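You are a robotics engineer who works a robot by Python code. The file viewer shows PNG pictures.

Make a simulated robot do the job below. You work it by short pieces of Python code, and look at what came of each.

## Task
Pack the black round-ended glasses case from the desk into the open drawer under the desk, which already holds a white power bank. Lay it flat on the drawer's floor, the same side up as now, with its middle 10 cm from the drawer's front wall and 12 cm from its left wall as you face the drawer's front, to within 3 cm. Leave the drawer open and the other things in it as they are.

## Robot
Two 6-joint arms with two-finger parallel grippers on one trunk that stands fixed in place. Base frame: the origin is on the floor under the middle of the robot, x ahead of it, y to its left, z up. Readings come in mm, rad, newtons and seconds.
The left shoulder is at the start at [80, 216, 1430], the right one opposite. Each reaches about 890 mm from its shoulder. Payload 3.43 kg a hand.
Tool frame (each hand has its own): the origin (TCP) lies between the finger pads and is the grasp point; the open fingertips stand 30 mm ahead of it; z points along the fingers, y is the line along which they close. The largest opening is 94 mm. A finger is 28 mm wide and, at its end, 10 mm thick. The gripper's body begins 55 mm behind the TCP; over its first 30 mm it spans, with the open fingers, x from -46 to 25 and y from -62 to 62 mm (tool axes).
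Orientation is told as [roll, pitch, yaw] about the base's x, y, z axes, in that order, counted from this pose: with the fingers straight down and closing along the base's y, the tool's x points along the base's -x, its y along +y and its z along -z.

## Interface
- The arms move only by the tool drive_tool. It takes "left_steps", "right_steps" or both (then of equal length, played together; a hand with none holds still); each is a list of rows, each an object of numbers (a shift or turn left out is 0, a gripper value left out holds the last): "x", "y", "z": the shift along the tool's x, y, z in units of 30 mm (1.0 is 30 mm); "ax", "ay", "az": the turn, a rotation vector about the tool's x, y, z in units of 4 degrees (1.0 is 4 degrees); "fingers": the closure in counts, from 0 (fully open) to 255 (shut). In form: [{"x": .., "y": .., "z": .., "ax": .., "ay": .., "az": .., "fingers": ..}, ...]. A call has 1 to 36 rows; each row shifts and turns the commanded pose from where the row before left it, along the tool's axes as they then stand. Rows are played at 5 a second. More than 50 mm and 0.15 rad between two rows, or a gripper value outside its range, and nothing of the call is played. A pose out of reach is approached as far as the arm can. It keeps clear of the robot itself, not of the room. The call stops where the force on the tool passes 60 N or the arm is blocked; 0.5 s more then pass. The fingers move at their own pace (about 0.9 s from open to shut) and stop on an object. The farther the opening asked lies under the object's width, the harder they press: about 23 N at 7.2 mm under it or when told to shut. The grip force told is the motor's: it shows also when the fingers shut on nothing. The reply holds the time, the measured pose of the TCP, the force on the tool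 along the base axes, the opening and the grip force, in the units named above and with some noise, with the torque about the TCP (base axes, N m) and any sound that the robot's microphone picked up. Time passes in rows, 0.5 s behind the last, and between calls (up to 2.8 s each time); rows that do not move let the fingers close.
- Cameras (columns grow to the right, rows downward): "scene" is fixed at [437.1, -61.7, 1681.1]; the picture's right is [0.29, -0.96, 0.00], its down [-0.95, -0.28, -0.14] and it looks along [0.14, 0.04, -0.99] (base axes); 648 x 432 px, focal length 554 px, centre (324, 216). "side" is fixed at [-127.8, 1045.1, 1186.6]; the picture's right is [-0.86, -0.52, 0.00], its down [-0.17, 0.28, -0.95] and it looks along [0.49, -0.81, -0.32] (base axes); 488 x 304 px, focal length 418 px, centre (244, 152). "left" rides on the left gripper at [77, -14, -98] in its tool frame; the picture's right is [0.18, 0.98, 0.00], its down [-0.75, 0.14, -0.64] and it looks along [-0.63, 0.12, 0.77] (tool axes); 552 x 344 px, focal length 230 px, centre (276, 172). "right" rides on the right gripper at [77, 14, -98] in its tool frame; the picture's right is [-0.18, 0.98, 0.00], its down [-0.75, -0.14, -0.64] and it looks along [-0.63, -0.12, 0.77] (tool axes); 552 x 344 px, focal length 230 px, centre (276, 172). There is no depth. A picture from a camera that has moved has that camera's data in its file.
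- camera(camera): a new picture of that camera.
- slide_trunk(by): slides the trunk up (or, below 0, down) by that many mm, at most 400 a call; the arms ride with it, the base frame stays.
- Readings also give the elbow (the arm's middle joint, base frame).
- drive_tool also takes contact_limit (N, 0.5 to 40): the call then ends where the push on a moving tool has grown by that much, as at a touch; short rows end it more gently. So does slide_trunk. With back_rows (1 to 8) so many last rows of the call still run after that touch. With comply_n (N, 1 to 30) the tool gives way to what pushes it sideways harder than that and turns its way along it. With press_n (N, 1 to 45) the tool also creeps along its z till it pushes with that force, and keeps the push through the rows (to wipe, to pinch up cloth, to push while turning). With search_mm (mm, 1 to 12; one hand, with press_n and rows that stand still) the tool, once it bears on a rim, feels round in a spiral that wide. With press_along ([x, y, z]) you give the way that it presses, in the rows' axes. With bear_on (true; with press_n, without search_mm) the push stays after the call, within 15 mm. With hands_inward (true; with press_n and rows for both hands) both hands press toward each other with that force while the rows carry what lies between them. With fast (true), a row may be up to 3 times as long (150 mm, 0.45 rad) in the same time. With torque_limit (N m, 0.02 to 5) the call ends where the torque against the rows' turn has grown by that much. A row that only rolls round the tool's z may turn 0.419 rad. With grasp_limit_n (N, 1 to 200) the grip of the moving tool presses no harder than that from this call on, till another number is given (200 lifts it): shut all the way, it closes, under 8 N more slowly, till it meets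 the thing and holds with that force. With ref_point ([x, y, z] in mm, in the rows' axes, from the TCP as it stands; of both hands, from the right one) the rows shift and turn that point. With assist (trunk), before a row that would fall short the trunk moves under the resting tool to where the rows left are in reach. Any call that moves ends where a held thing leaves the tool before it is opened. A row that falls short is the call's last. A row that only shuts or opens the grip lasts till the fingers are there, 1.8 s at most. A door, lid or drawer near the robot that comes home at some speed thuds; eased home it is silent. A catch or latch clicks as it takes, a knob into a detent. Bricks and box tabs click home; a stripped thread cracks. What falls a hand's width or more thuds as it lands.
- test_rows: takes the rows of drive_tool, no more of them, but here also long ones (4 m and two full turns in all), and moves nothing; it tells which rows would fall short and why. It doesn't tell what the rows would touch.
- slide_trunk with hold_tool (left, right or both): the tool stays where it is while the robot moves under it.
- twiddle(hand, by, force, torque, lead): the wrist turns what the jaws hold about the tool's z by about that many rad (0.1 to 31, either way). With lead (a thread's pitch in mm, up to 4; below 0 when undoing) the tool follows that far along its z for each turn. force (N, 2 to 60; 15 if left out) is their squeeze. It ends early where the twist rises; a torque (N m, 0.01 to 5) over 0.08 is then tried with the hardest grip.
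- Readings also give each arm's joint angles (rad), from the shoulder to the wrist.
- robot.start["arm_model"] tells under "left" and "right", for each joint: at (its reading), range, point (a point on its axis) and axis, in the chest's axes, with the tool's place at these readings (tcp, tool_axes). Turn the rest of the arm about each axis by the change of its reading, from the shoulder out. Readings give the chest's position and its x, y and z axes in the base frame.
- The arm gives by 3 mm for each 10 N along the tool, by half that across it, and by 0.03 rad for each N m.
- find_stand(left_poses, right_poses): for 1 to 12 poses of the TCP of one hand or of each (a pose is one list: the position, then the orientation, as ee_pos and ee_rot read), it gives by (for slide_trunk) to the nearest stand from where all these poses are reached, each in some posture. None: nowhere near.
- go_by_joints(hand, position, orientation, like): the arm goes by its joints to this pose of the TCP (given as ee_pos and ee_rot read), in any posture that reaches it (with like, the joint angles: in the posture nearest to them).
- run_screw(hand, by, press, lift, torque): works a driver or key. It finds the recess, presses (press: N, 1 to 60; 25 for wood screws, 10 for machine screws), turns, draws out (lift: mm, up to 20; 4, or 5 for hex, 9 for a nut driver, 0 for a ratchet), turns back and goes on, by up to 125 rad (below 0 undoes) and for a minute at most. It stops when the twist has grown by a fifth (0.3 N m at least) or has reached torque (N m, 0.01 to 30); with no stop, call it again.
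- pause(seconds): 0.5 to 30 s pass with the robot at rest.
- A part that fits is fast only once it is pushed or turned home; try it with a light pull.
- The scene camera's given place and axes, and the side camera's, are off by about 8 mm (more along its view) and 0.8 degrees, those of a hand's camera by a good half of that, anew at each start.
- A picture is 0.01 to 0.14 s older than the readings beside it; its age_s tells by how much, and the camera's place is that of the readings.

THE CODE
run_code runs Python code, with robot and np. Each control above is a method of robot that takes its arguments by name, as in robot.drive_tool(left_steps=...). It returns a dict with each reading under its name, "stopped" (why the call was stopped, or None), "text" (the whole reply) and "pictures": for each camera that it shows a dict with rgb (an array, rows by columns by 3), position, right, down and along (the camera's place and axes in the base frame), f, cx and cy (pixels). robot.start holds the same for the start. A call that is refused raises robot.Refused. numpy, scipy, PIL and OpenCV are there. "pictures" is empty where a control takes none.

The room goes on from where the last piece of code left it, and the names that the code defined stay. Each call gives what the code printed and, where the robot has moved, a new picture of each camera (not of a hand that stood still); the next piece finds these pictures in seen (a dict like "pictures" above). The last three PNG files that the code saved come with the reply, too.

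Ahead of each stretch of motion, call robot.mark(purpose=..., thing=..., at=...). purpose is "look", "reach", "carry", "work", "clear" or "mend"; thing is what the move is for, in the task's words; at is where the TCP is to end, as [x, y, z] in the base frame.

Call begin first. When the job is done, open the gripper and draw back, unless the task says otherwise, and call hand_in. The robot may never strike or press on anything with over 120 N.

Request:
begin()

```text
The code runs in /workdir/runs/start0.
time: 0.0
left_ee_pos: [589.8, 254.0, 1017.8]
left_ee_rot: [0.002, 0.0, 0.001]
left_force: [0.6, 0.6, -0.3]
left_moment: [0.0, 0.0, 0.02]
left_gripper_width: 94.2
left_grip_force: 0.0
left_joint angles: [0.075, 0.503, 0.0, 1.484, 0.0, -1.984, -0.075]
left_elbow: [288.6, 230.4, 1130.0]
right_ee_pos: [578.3, -270.2, 944.9]
right_ee_rot: [0.0, 0.001, 0.0]
right_force: [-0.4, -0.1, 0.0]
right_moment: [0.0, 0.05, -0.01]
right_gripper_width: 94.0
right_grip_force: 0.1
right_joint angles: [0.11, 0.422, 0.0, 1.375, 0.0, -1.799, -0.11]
right_elbow: [257.2, -232.7, 1114.9]
trunk travel left (down, up): [-761.0, 79.0]
chest position: [-0.2, -0.1, 1429.5]
chest axes: [[1.0, -0.0002, -0.0003], [0.0002, 1.0, 0.0], [0.0003, 0.0, 1.0]]
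at 0 s; pictures: scene, right, left, side
```

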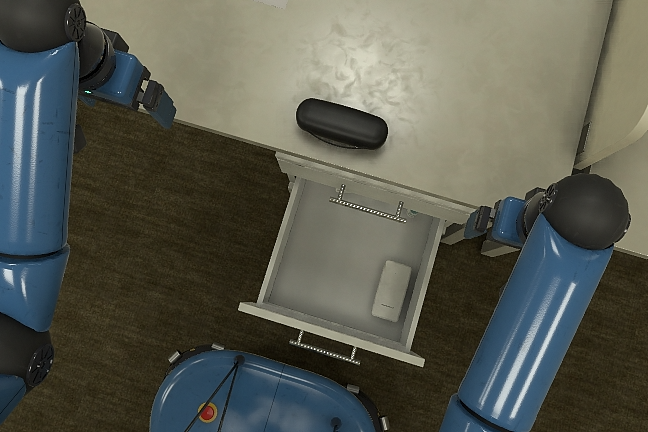

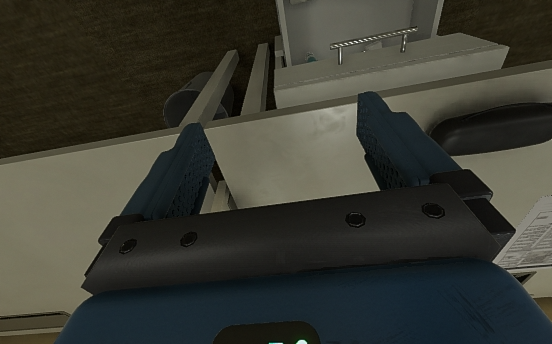

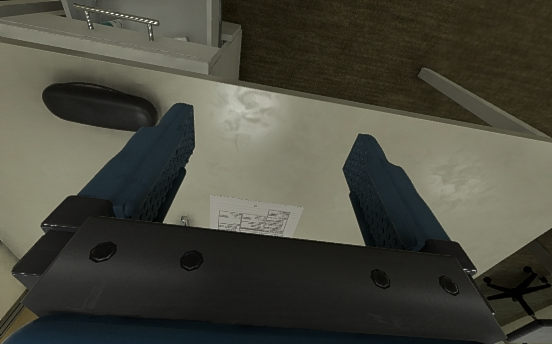

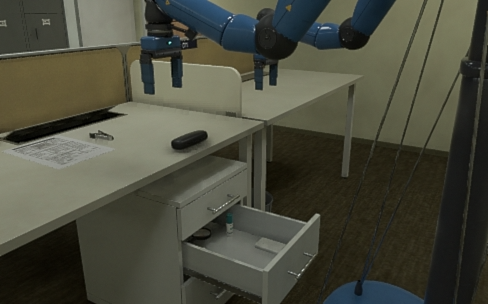

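```python
from PIL import Image
import json
S=robot.start
print(S.keys())
P=S['pictures']
for k,v in P.items():
    print(k,{a:(b if a!='rgb' else b.shape) for a,b in v.items()})
print(S['arm_model'])
def crop(pic,box,s,name):
    im=Image.fromarray(np.asarray(pic['rgb']).astype(np.uint8)).crop(box)
    im=im.resize((int(im.width*s),int(im.height*s)),Image.BICUBIC); im.save(name)
crop(P['scene'],(220,80,480,380),4,'a.png')
crop(P['side'],(140,110,340,304),5,'b.png')
crop(P['right'],(250,0,552,170),4,'c.png')
```

```text
dict_keys(['stopped', 'text', 'time', 'left_ee_pos', 'left_ee_rot', 'left_force', 'left_moment', 'left_gripper_width', 'left_grip_force', 'left_joint angles', 'left_elbow', 'right_ee_pos', 'right_ee_rot', 'right_force', 'right_moment', 'right_gripper_width', 'right_grip_force', 'right_joint angles', 'right_elbow', 'trunk travel left (down, up)', 'chest position', 'chest axes', 'pictures', 'arm_model'])
scene {'position': array([ 437.1,  -61.7, 1681.1]), 'right': array([ 0.287 , -0.9579,  0.    ]), 'down': array([-0.9483, -0.2841, -0.1413]), 'along': array([ 0.1354,  0.0405, -0.99  ]), 'f': 554.1, 'cx': 324.0, 'cy': 216.0, 'age_s': 0.109, 'rgb': (432, 648, 3)}
right {'position': array([ 498. , -255.8, 1042.2]), 'right': array([ 1.846e-01,  9.828e-01, -8.000e-04]), 'down': array([ 0.754 , -0.1411,  0.6415]), 'along': array([ 0.6304, -0.1189, -0.7671]), 'f': 230.5, 'cx': 276.0, 'cy': 172.0, 'age_s': 0.117, 'rgb': (344, 552, 3)}
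left {'position': array([ 514.3,  240. , 1117.8]), 'right': array([-1.830e-01,  9.831e-01, -6.000e-04]), 'down': array([0.7535, 0.1406, 0.6424]), 'along': array([ 0.6315,  0.1171, -0.7664]), 'f': 230.5, 'cx': 276.0, 'cy': 172.0, 'age_s': 0.123, 'rgb': (344, 552, 3)}
side {'position': array([-127.8, 1045.1, 1186.6]), 'right': array([-0.8557, -0.5175,  0.    ]), 'down': array([-0.167 ,  0.2762, -0.9465]), 'along': array([ 0.4898, -0.8099, -0.3228]), 'f': 417.6, 'cx': 244.0, 'cy': 152.0, 'age_s': 0.096, 'rgb': (304, 488, 3)}
{'left': {'at': [0.0747, 0.50213, 0.0, 1.48266, 0.0, -1.98496, -0.07487], 'range': [[-1.8675, 1.8675], [-1.15192, 2.16421], [0.0, 0.0], [0.03491, 2.56563], [-2.86234, 2.86234], [-2.00713, 2.00713], [-3.00197, 3.00197]], 'point': [[79.6, 215.6, 102.1], [79.6, 215.6, 0.2], [131.8, 219.5, -95.1], [286.0, 231.1, -299.6], [393.6, 239.1, -292.5], [590.7, 253.9, -205.6], [590.8, 253.9, -275.6]], 'axis': [[-0.0003, 0.0, 1.0], [0.0746, -0.9972, 0.0], [0.0, 0.0, 0.0], [0.0746, -0.9972, 0.0], [-0.9128, -0.0683, -0.4026], [0.0747, -0.9972, 0.0], [-0.0002, 0.0, 1.0]], 'slides': [False, False, False, False, False, False, False], 'tcp': [590.8, 253.9, -410.6], 'tool_axes': [[-1.0, 0.0002, -0.0002], [0.0002, 1.0, 0.0], [0.0002, 0.0, -1.0]]}, 'right': {'at': [0.1103, 0.42307, 0.0, 1.37602, 0.0, -1.79909, -0.11013], 'range': [[-1.8675, 1.8675], [-1.15192, 2.16421], [0.0, 0.0], [0.03491, 2.56563], [-2.86234, 2.86234], [-2.00713, 2.00713], [-3.00197, 3.00197]], 'point': [[79.6, -215.6, 102.1], [79.6, -215.6, 0.2], [124.0, -220.5, -98.9], [261.1, -235.7, -315.0], [367.8, -247.5, -328.0], [576.9, -270.7, -279.1], [576.9, -270.7, -349.1]], 'axis': [[0.0003, 0.0, -1.0], [-0.11, -0.9939, 0.0], [0.0, 0.0, 0.0], [-0.11, -0.9939, 0.0], [0.9681, -0.1072, 0.2266], [-0.11, -0.9939, 0.0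], [0.0003, 0.0, -1.0]], 'slides': [False, False, False, False, False, False, False], 'tcp': [576.9, -270.7, -484.1], 'tool_axes': [[-1.0, 0.0002, -0.0003], [0.0002, 1.0, 0.0], [0.0003, 0.0, -1.0]]}}
at 0 s; pictures: a.png, b.png, c.png
```

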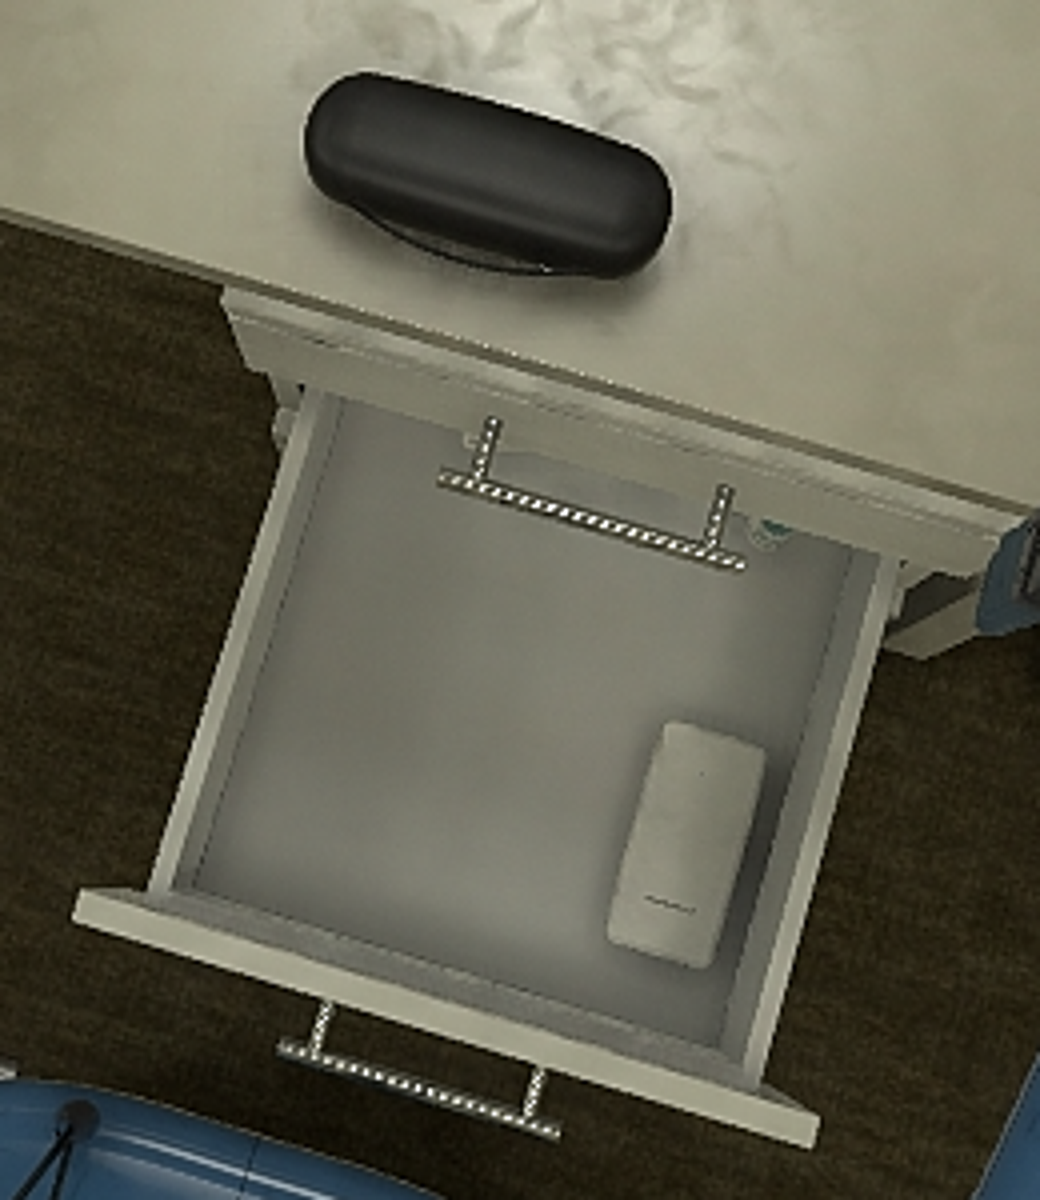

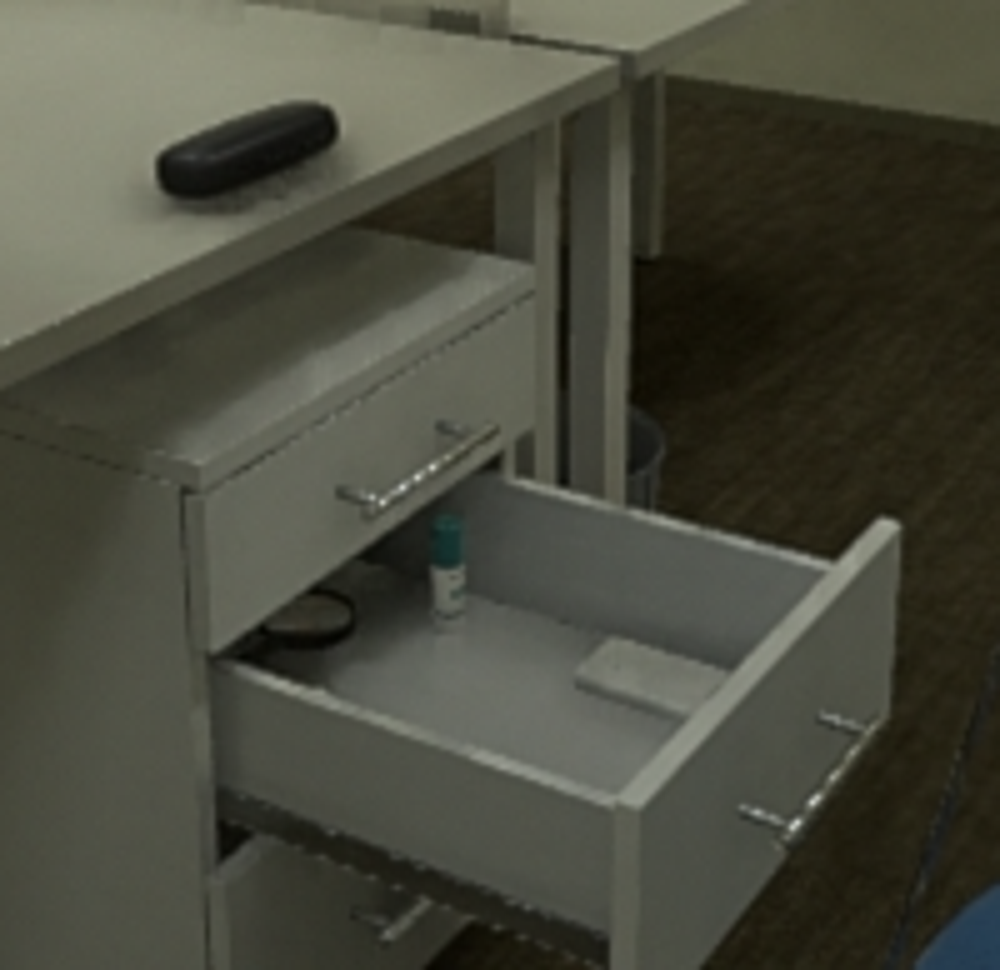

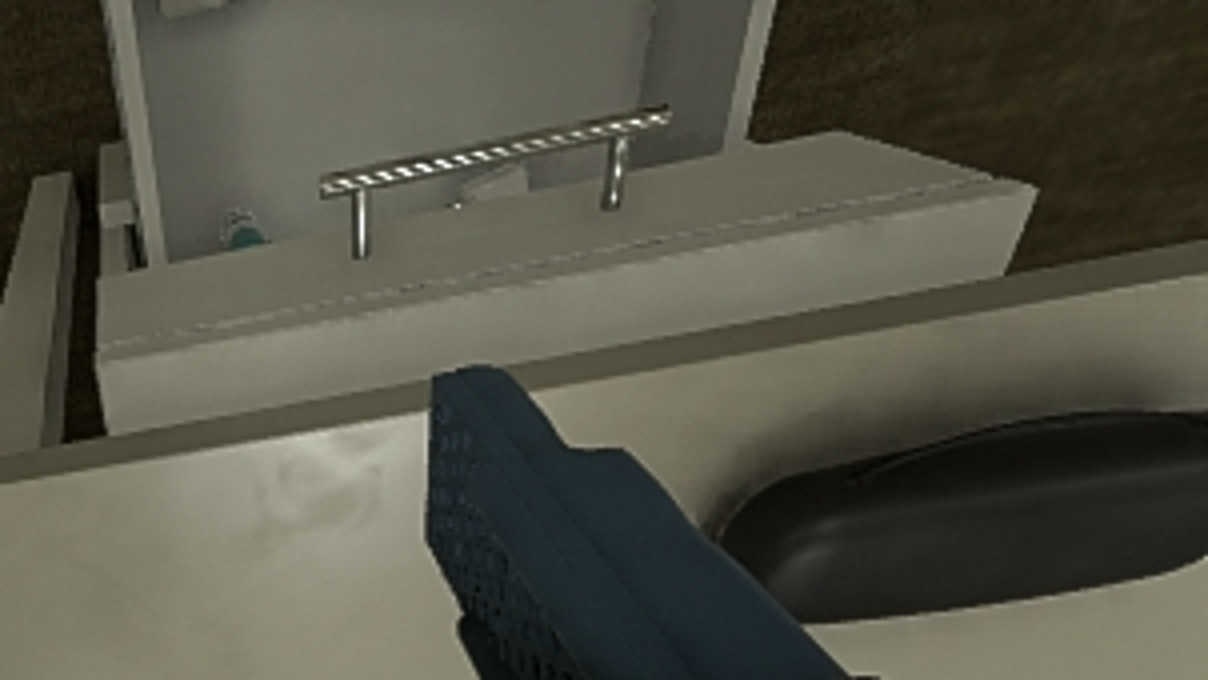

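```python
def ray(pic,u,v):
    d=pic['along']+pic['right']*(u-pic['cx'])/pic['f']+pic['down']*(v-pic['cy'])/pic['f']
    return np.array(pic['position'],float),d/np.linalg.norm(d)
def tri(*obs):
    A=np.zeros((3,3));b=np.zeros(3);R=[]
    for pic,u,v in obs:
        o,d=ray(pic,u,v);M=np.eye(3)-np.outer(d,d);A+=M;b+=M@o;R.append((o,M))
    p=np.linalg.solve(A,b)
    return p.round(1),[round(float(np.linalg.norm(M@(p-o))),1) for o,M in R]
def onz(pic,u,v,z):
    o,d=ray(pic,u,v);return (o+d*(z-o[2])/d[2]).round(1)
def proj(pic,p):
    q=np.array(p,float)-pic['position'];w=q@pic['along']
    return np.array([pic['cx']+pic['f']*(q@pic['right'])/w,pic['cy']+pic['f']*(q@pic['down'])/w])
sc=lambda x,y:(P['scene'],220+x/4,80+y/4)
sd=lambda x,y:(P['side'],140+x/5,110+y/5)
rt=lambda x,y:(P['right'],250+x/4,y/4)
print('front panel top left outer',tri(sc(73,920),sd(637,808)))
print('front panel top left inner',tri(sc(82,889),sd(614,800)))
print('front panel top right outer',tri(sc(814,1147),sd(900,524)))
print('front panel top right inner',tri(sc(821,1117),sd(882,517)))
print('left wall top front',tri(sc(158,890),sd(612,802)))
print('right wall top front',tri(sc(755,1085),sd(833,565)))
print('cab top left',tri(sc(224,288),sd(200,468),rt(1037,187)))
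print('handle upper L',tri(sc(440,476),sd(367,510),rt(669,114)))
print('handle upper R',tri(sc(745,566),sd(497,430),rt(321,187)))
print('handle low L',tri(sc(279,1046),sd(785,835)))
print('handle low R',tri(sc(559,1132),sd(878,725)))
print('case',tri(sc(488,170),sd(248,145)))
print('pbank back left top',tri(sc(667,720),sd(577,675)))
print('pbank back right top',tri(sc(767,745),sd(612,640)))
crop(P['left'],(20,0,280,150),4,'a.png')
crop(P['right'],(380,50,552,180),6,'b.png')
crop(P['side'],(160,115,220,165),16,'c.png')
```

```text
front panel top left outer (array([354.8, 109.2, 456. ]), [2.4, 2.4])
front panel top left inner (array([371.3, 109.3, 455.7]), [1.5, 1.5])
front panel top right outer (array([ 354.7, -309.1,  457.2]), [2.4, 2.4])
front panel top right inner (array([ 370.1, -308.7,  459. ]), [1.4, 1.4])
left wall top front (array([385.7,  74.5, 428.3]), [6.4, 6.4])
right wall top front (array([ 382.8, -270.8,  433. ]), [10.3, 10.3])
cab top left (array([670.4, 116.6, 601.8]), [11.7, 1.8, 12.0])
handle upper L (array([627.5,  -9. , 528.8]), [9.2, 4.5, 9.9])
handle upper R (array([ 627.9, -174.9,  523.8]), [10.5, 2.5, 10.0])
handle low L (array([314.2, -16. , 375.9]), [1.2, 1.2])
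handle low R (array([ 315.2, -184. ,  364.8]), [3.6, 3.6])
case (array([722.7,  -8. , 775.3]), [0.1, 0.1])
pbank back left top (array([ 563.1, -183.8,  326.9]), [0.8, 0.8])
pbank back right top (array([ 566.3, -246.4,  325.1]), [1.1, 1.1])
at 0 s; pictures: a.png, b.png, c.png
```

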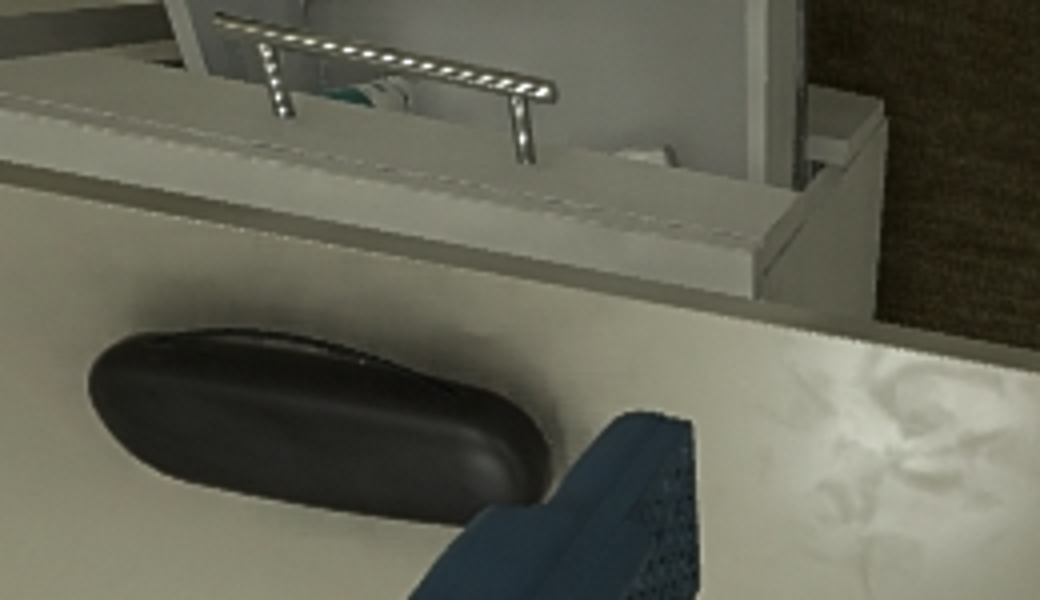

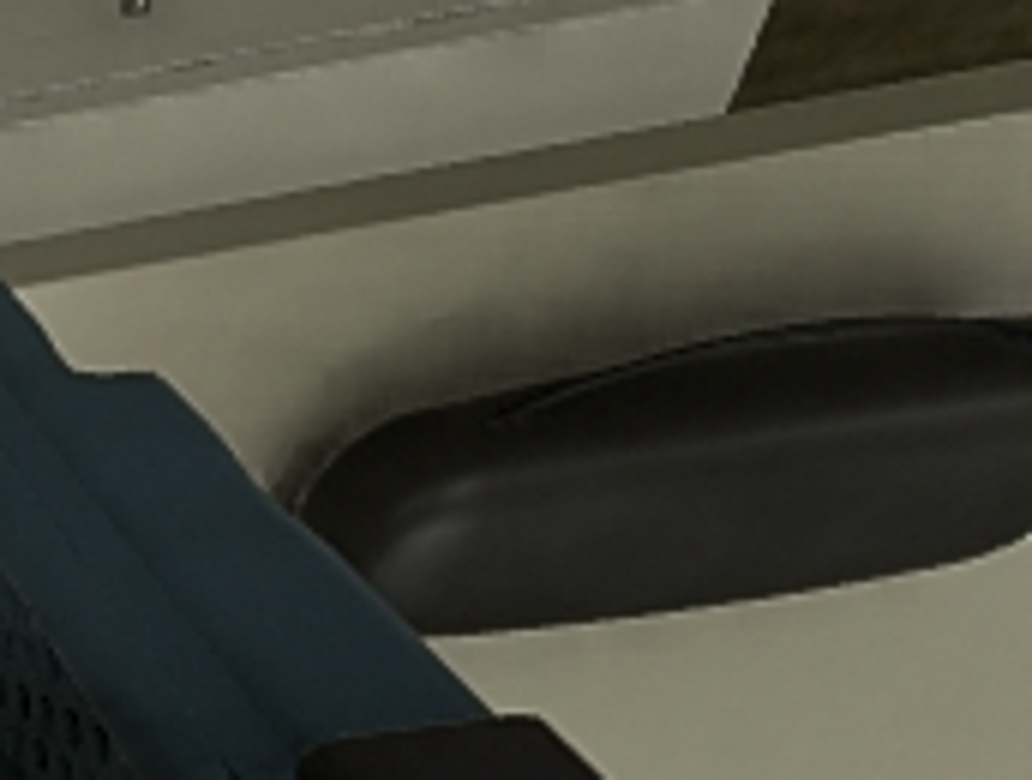

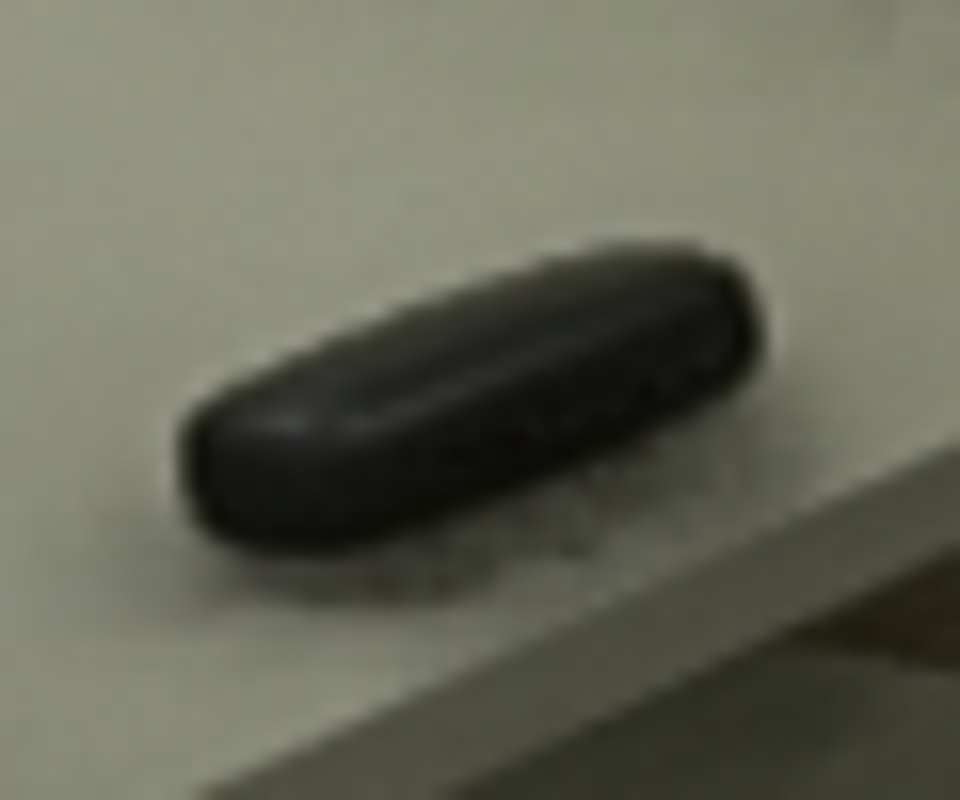

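```python
def avg(cam,n=6):
    ims=[]
    for i in range(n):
        r=robot.camera(camera=cam); p=r['pictures'][cam]; ims.append(p['rgb'].astype(float))
    p=dict(p); p['rgb']=np.mean(ims,0); return p
A={c:avg(c) for c in ['scene','side','left','right']}
def gam(p,g=0.55):
    q=dict(p); q['rgb']=255*(np.asarray(p['rgb'],float)/255)**g; return q
crop(gam(A['scene']),(285,85,400,165),10,'a.png')
crop(gam(A['left']),(30,65,175,145),8,'b.png')
crop(gam(A['right']),(415,85,552,165),8,'c.png')
for c in A: print(c,A[c]['position'],A[c]['along'])
```

```text
scene [ 437.1  -61.7 1681.1] [ 0.1354  0.0405 -0.99  ]
side [-127.8 1045.1 1186.6] [ 0.4898 -0.8099 -0.3228]
left [ 514.3  240.  1117.8] [ 0.6315  0.1171 -0.7664]
right [ 498.  -255.8 1042.2] [ 0.6304 -0.1189 -0.7671]
at 0 s; pictures: a.png, b.png, c.png
```

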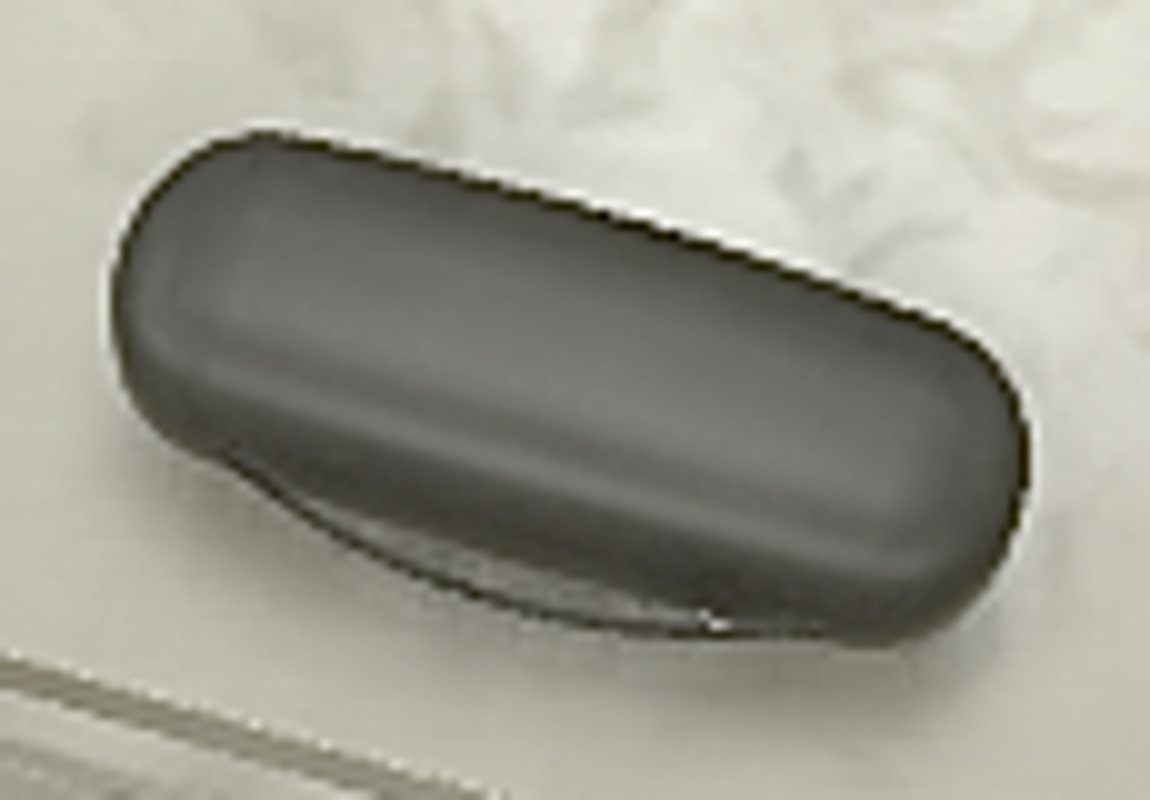

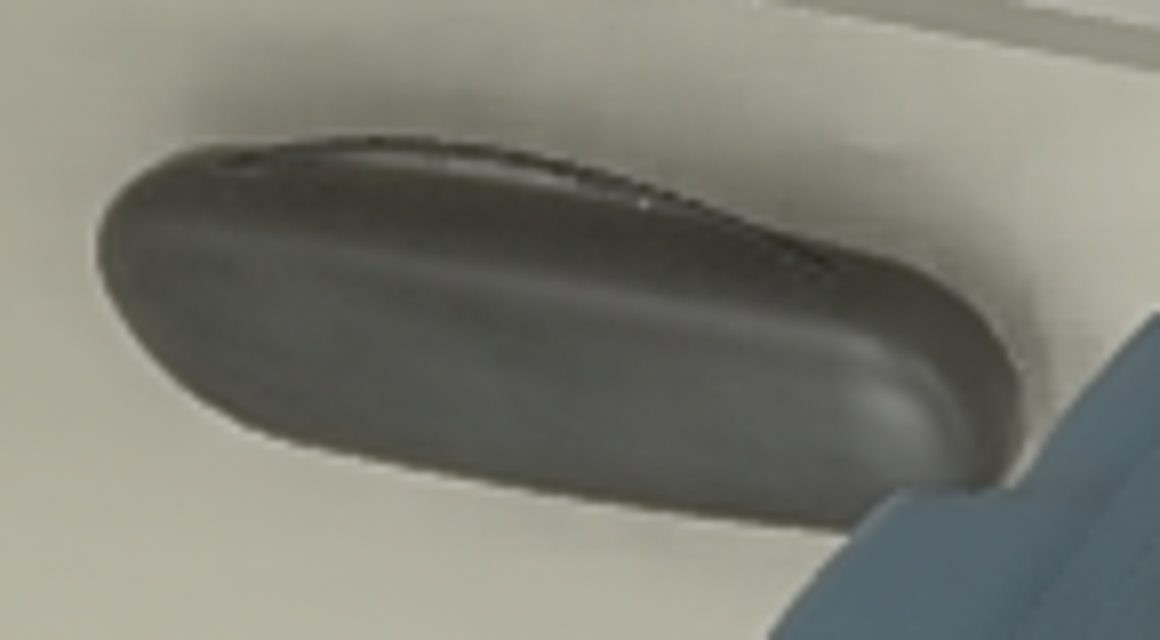

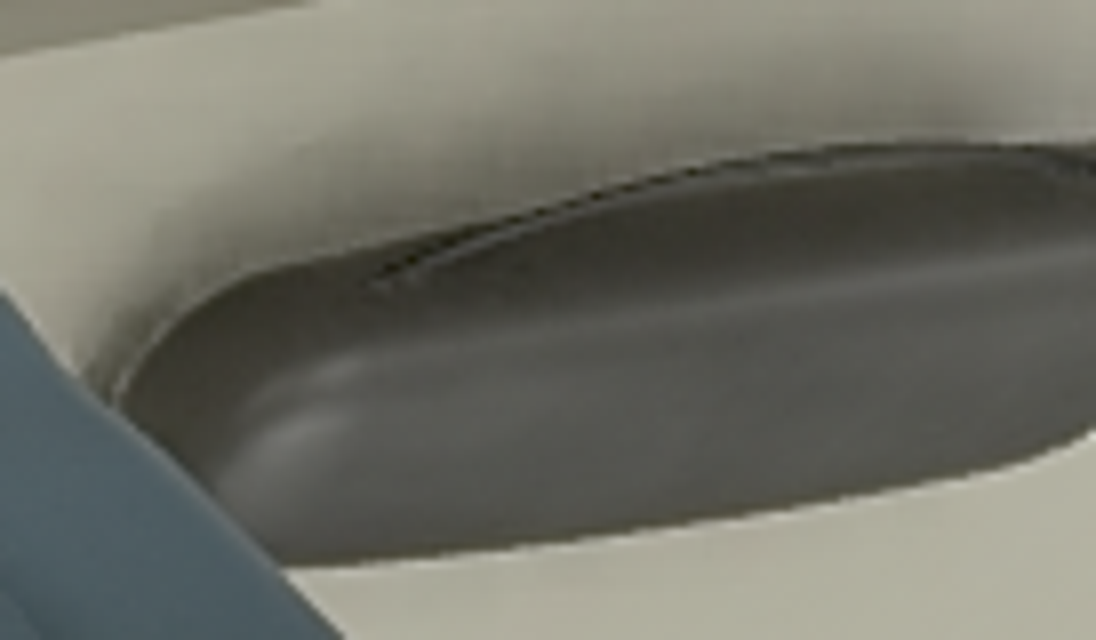

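```python
from PIL import ImageDraw
crop(gam(A['scene'],0.7),(225,140,465,380),5,'a.png')
crop(gam(A['side'],0.6),(165,150,325,304),7,'b.png')
crop(gam(A['left'],0.7),(30,0,330,240),4,'c.png')
```

```text
at 0 s; pictures: a.png, b.png, c.png
```

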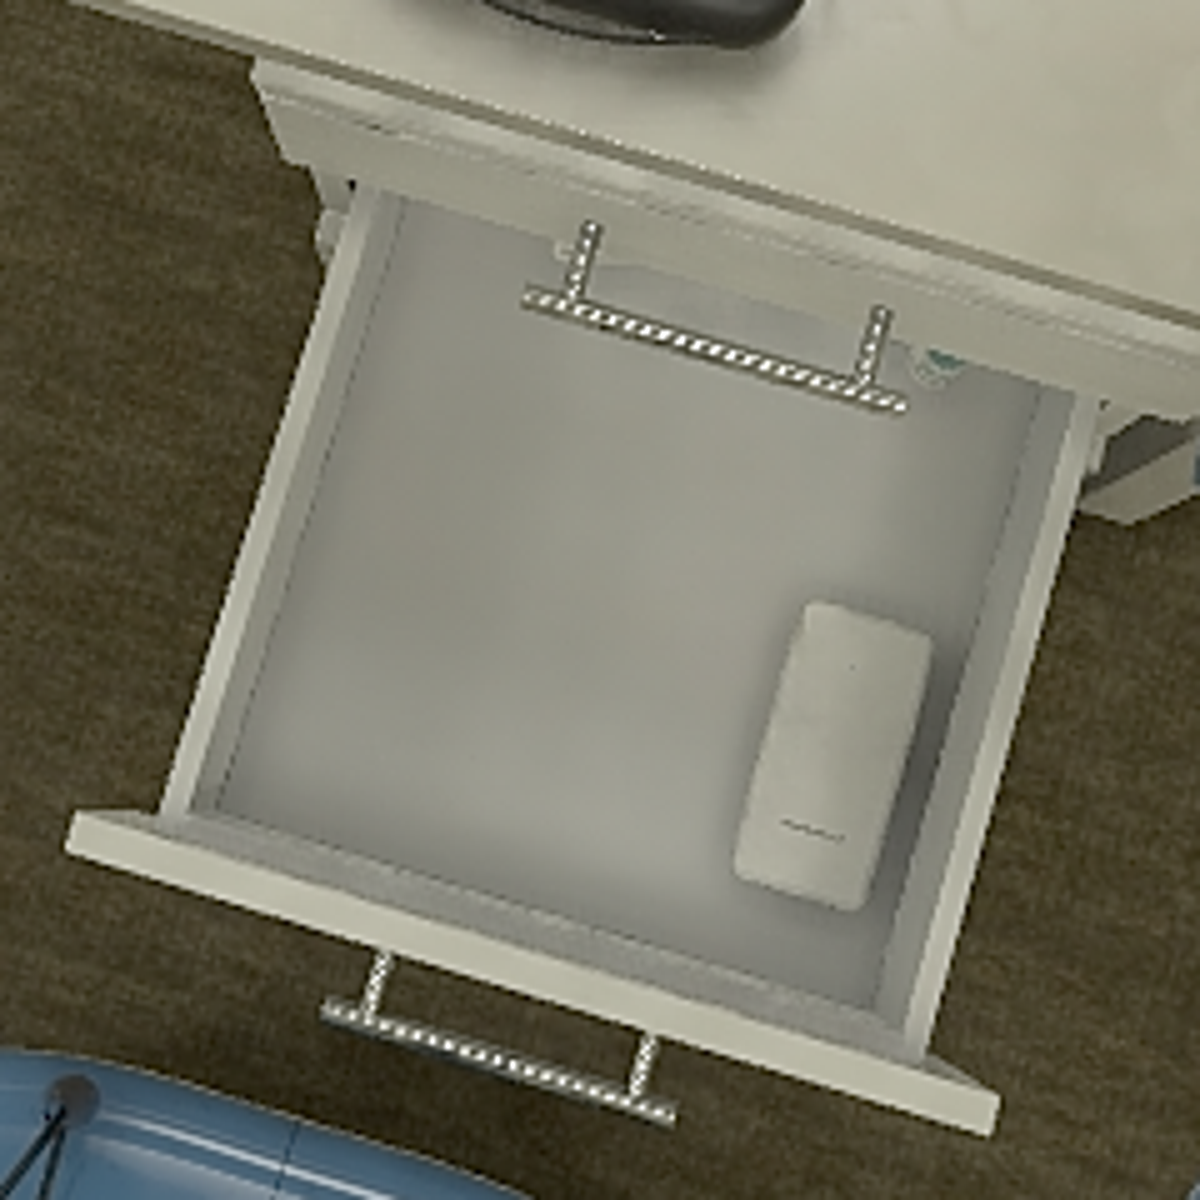

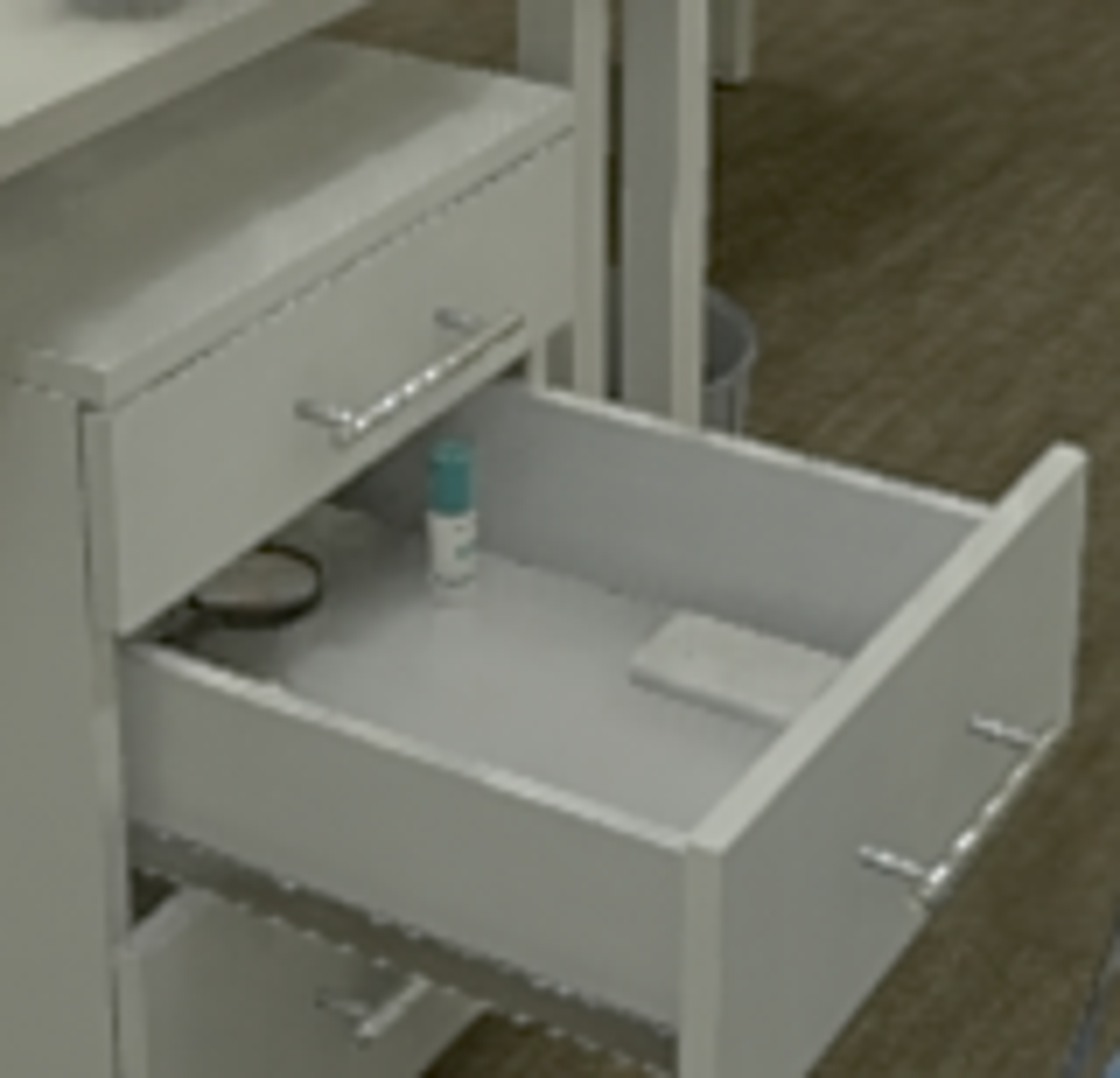

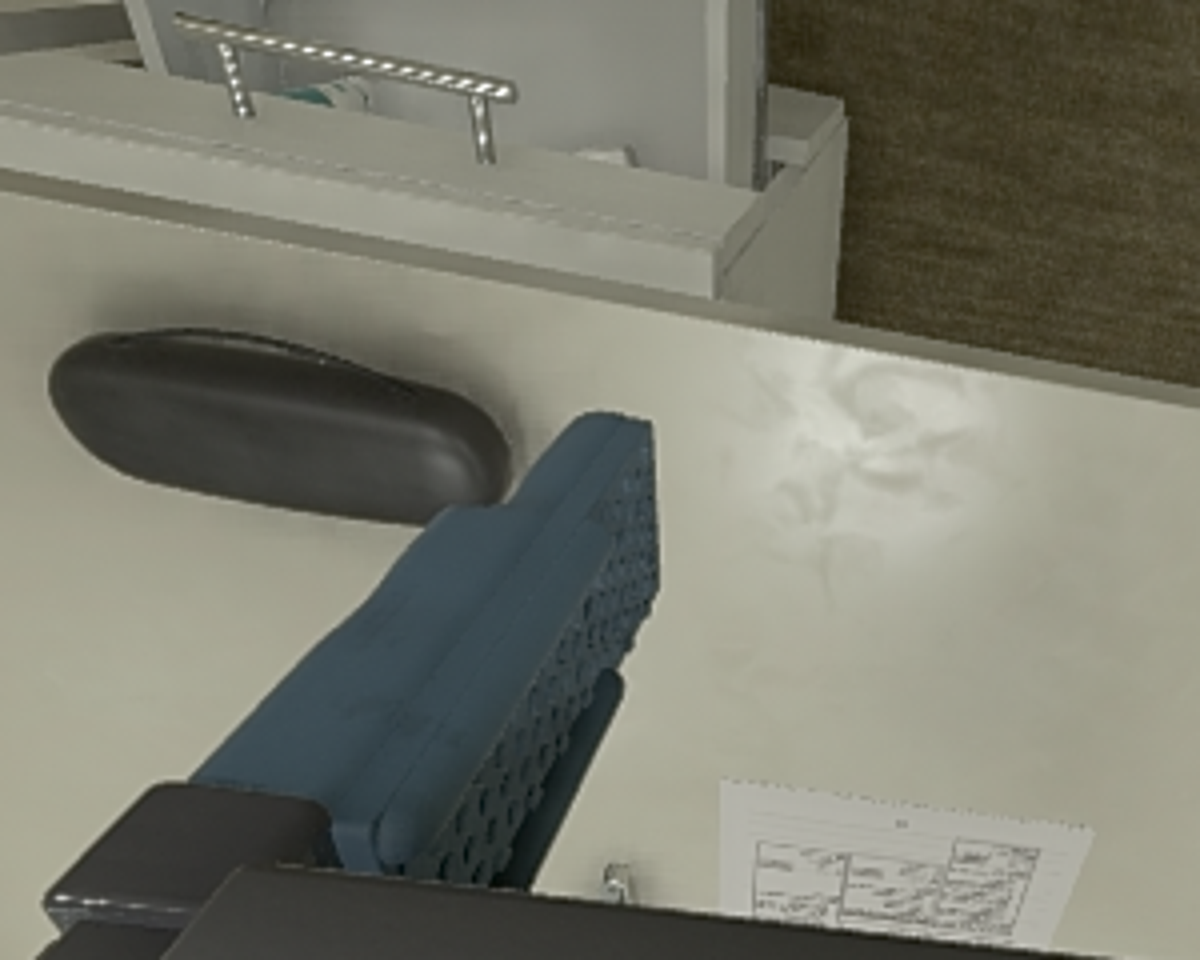

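```python
crop(gam(A['scene'],0.8),(0,0,648,270),2,'a.png')
crop(gam(A['side'],0.7),(0,20,300,200),4,'b.png')
crop(gam(A['right'],0.7),(150,0,552,180),3,'c.png')
```

```text
at 0 s; pictures: a.png, b.png, c.png
```

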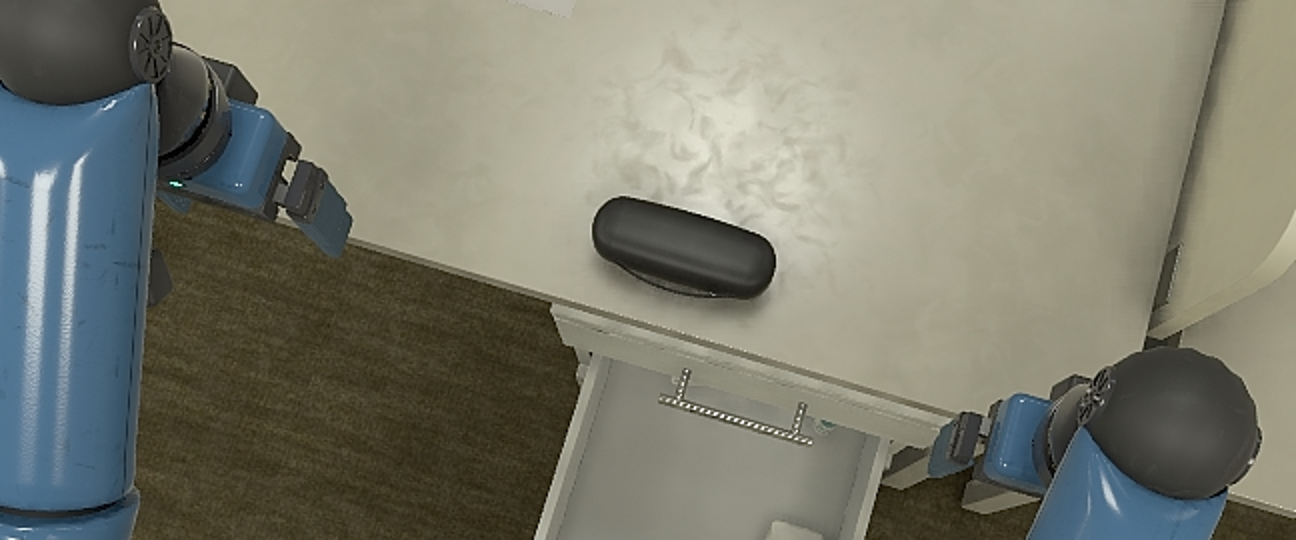

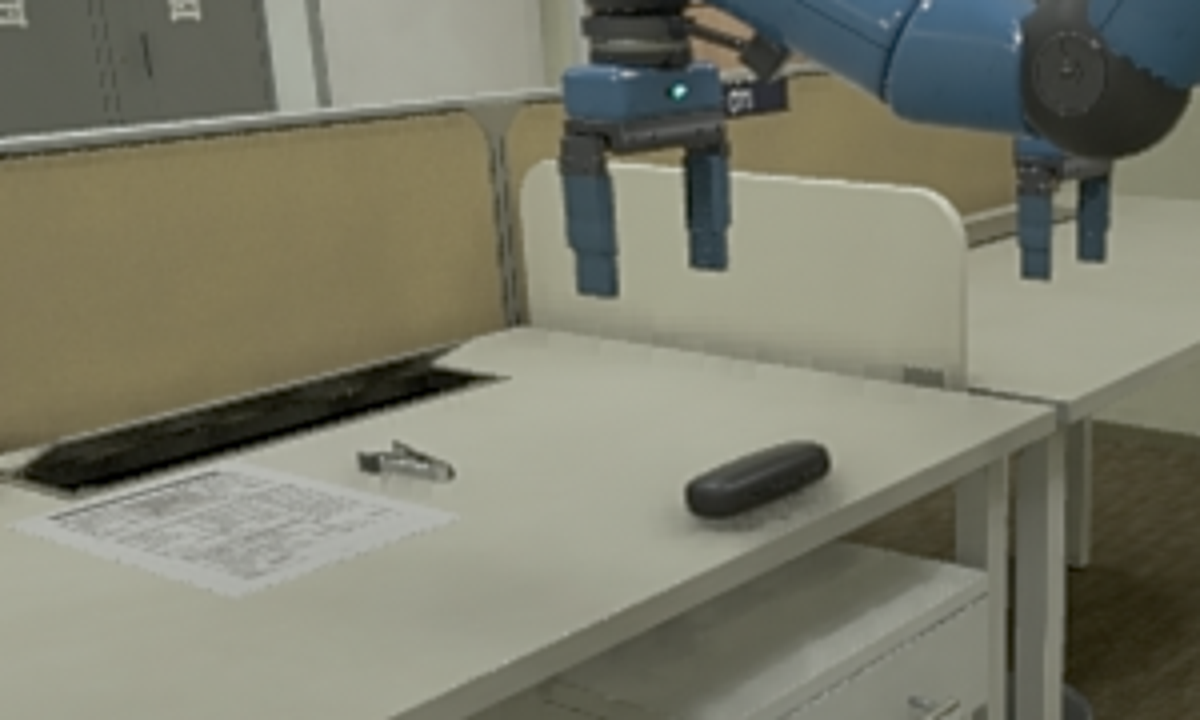

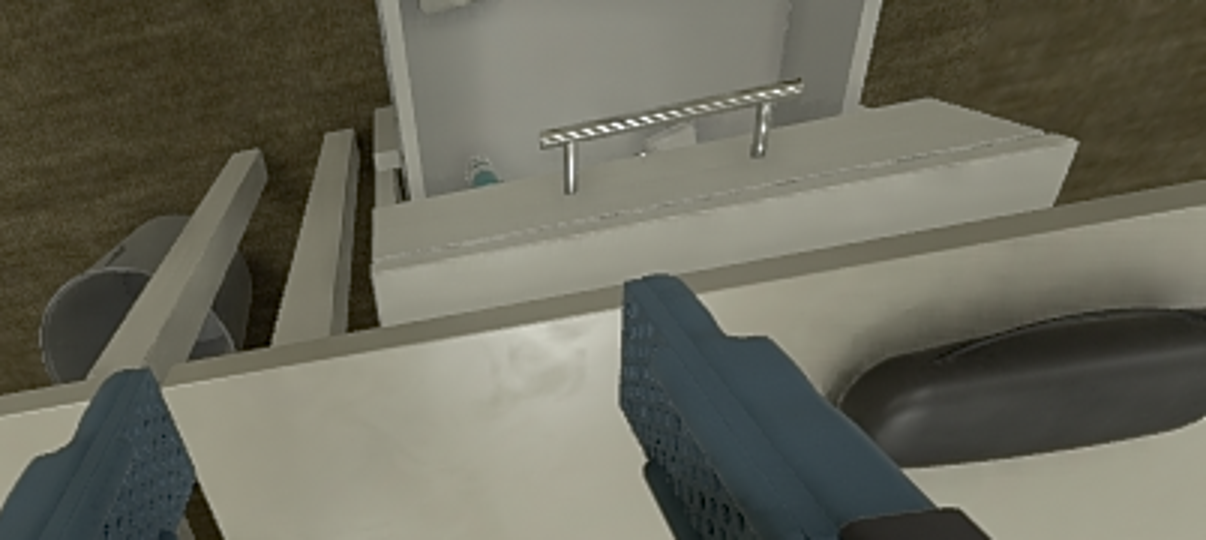

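```python
from scipy.optimize import least_squares
from scipy.spatial.transform import Rotation as Rot
s5=lambda x,y:('scene',225+x/5,140+y/5)
s2=lambda x,y:('scene',x/2,y/2)
d7=lambda x,y:('side',165+x/7,150+y/7)
d4=lambda x,y:('side',x/4,20+y/4)
l4=lambda x,y:('left',30+x/4,y/4)
r3=lambda x,y:('right',150+x/3,y/3)
pts={
'fpLo':[s5(65,849),d7(722,853)],'fpLi':[s5(77,811),d7(688,845)],
'fpRo':[s5(991,1136),d7(1086,455)],'fpRi':[s5(1001,1098),d7(1060,444)],
'cabL':[s5(251,72),d7(105,373),l4(714,253),r3(1078,141)],
'cabR':[d7(574,96),r3(373,272)],
'tdBL':[s5(284,160),d7(120,635),l4(763,193),r3(929,98)],
'hL':[s5(524,295),d7(340,434),l4(515,93),r3(802,85)],
'hR':[s5(906,408),d7(521,322),l4(175,19),r3(540,141)],
'pL':[s5(592,224),d7(303,407),l4(486,160),r3(758,154)],
'pR':[s5(883,309),d7(441,319),l4(245,115),r3(571,192)],
'lL':[s5(323,1008),d7(926,888)],'lR':[s5(674,1115),d7(1055,735)],
'pap1':[s2(571,18),d4(460,518),l4(721,780)],
'pap2':[d4(236,597),l4(1096,828)],
'pbL':[s5(808,598),d7(630,668)],'pbR':[s5(935,630),d7(681,612)],
}
ctrl=[((589.8,306,987.8),d4(598,296),.7),((589.8,202,987.8),d4(709,269),.7),((578.3,-218.2,914.9),d4(1036,279),.7),((578.3,-322.2,914.9),d4(1092,262),.7),
((589.8,202,987.8),s2(344,238),2.0),((578.3,-218.2,914.9),s2(938,452),2.0)]
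edge=[s2(400,250),s2(930,404),d4(400,716),d4(1050,408),l4(0,191),l4(1200,405),r3(170,384),r3(1200,206)]
cams=['scene','side','left','right']
def adj(p,c):
    q=dict(p);R=Rot.from_rotvec(c[3:]).as_matrix()
    q['position']=p['position']+c[:3]
    for k in('right','down','along'):q[k]=R@p[k]
    return q
names=list(pts)
X0=np.concatenate([np.zeros(24)]+[tri(*[(A[c],u,v) for c,u,v in pts[n]])[0] for n in names]+[[650,0,750]])
def res(X):
    C={c:adj(A[c],X[6*i:6*i+6]) for i,c in enumerate(cams)};r=[]
    for i,c in enumerate(cams):
        k=1 if i<2 else .55
        r+=list(X[6*i:6*i+3]/(6*k))+list(X[6*i+3:6*i+6]/(0.009*k))
    Q={n:X[24+3*j:27+3*j] for j,n in enumerate(names)}
    for n in names:
        for c,u,v in pts[n]: r+=list((proj(C[c],Q[n])-(u,v))/0.6)
    for p,(c,u,v),s in ctrl: r+=list((proj(C[c],p)-(u,v))/s)
    x0,k,zd=X[-3:]
    for c,u,v in edge:
        o,d=ray(C[c],u,v);p=o+d*(zd-o[2])/d[2]; r.append((p[0]-x0-k*p[1])/1.5)
    r+=[(Q['pap1'][2]-zd)/1,(Q['pap2'][2]-zd)/1]
    for a,b in[('fpLo','fpRo'),('fpLi','fpRi'),('fpLo','fpLi'),('cabL','cabR'),('hL','hR'),('pL','pR'),('lL','lR')]: r.append((Q[a][2]-Q[b][2])/1)
    return np.array(r)
sol=least_squares(res,X0,x_scale='jac',loss='soft_l1');X=sol.x
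print(sol.cost,len(sol.fun),np.abs(sol.fun).max())
C={c:adj(A[c],X[6*i:6*i+6]) for i,c in enumerate(cams)}
CC={c:X[6*i:6*i+6] for i,c in enumerate(cams)}
for c in cams: print(c,CC[c][:3].round(1),np.degrees(CC[c][3:]).round(2))
Q={n:X[24+3*j:27+3*j] for j,n in enumerate(names)}
for n in names: print(n,Q[n].round(1))
print('desk',X[-3:])
```

```text
23.301526023725515 147 3.7709743272615035
scene [-9.4  1.  -6. ] [ 0.67 -0.23  0.19]
side [-0.4  3.4  3.4] [0.32 0.24 0.03]
left [ 0.2 -0.7 -8.2] [-0.14  0.42  0.03]
right [ 6.2 -0.7  2.9] [-0.03 -0.1   0.03]
fpLo [348.3 123.2 455.8]
fpLi [364.9 123.6 455.7]
fpRo [ 348.6 -293.   455.7]
fpRi [ 364.9 -293.2  455.8]
cabL [668.7 125.4 597.8]
cabR [ 668.5 -291.   597.7]
tdBL [668.2 123.9 459.1]
hL [6.287e+02 6.000e-01 5.195e+02]
hR [ 628.7 -168.3  519.4]
pL [666.4 -19.8 517.4]
pR [ 667.5 -147.4  517.2]
lL [308.7  -1.1 374.3]
lR [ 310.1 -167.5  373.9]
pap1 [896.9 163.3 750.1]
pap2 [896.  375.  750.7]
pbL [ 558.7 -166.1  324.1]
pbR [ 561.4 -229.1  326.2]
desk [ 6.47486250e+02 -7.21824910e-03  7.50274614e+02]
at 0 s; pictures: none, as the robot has not moved
```

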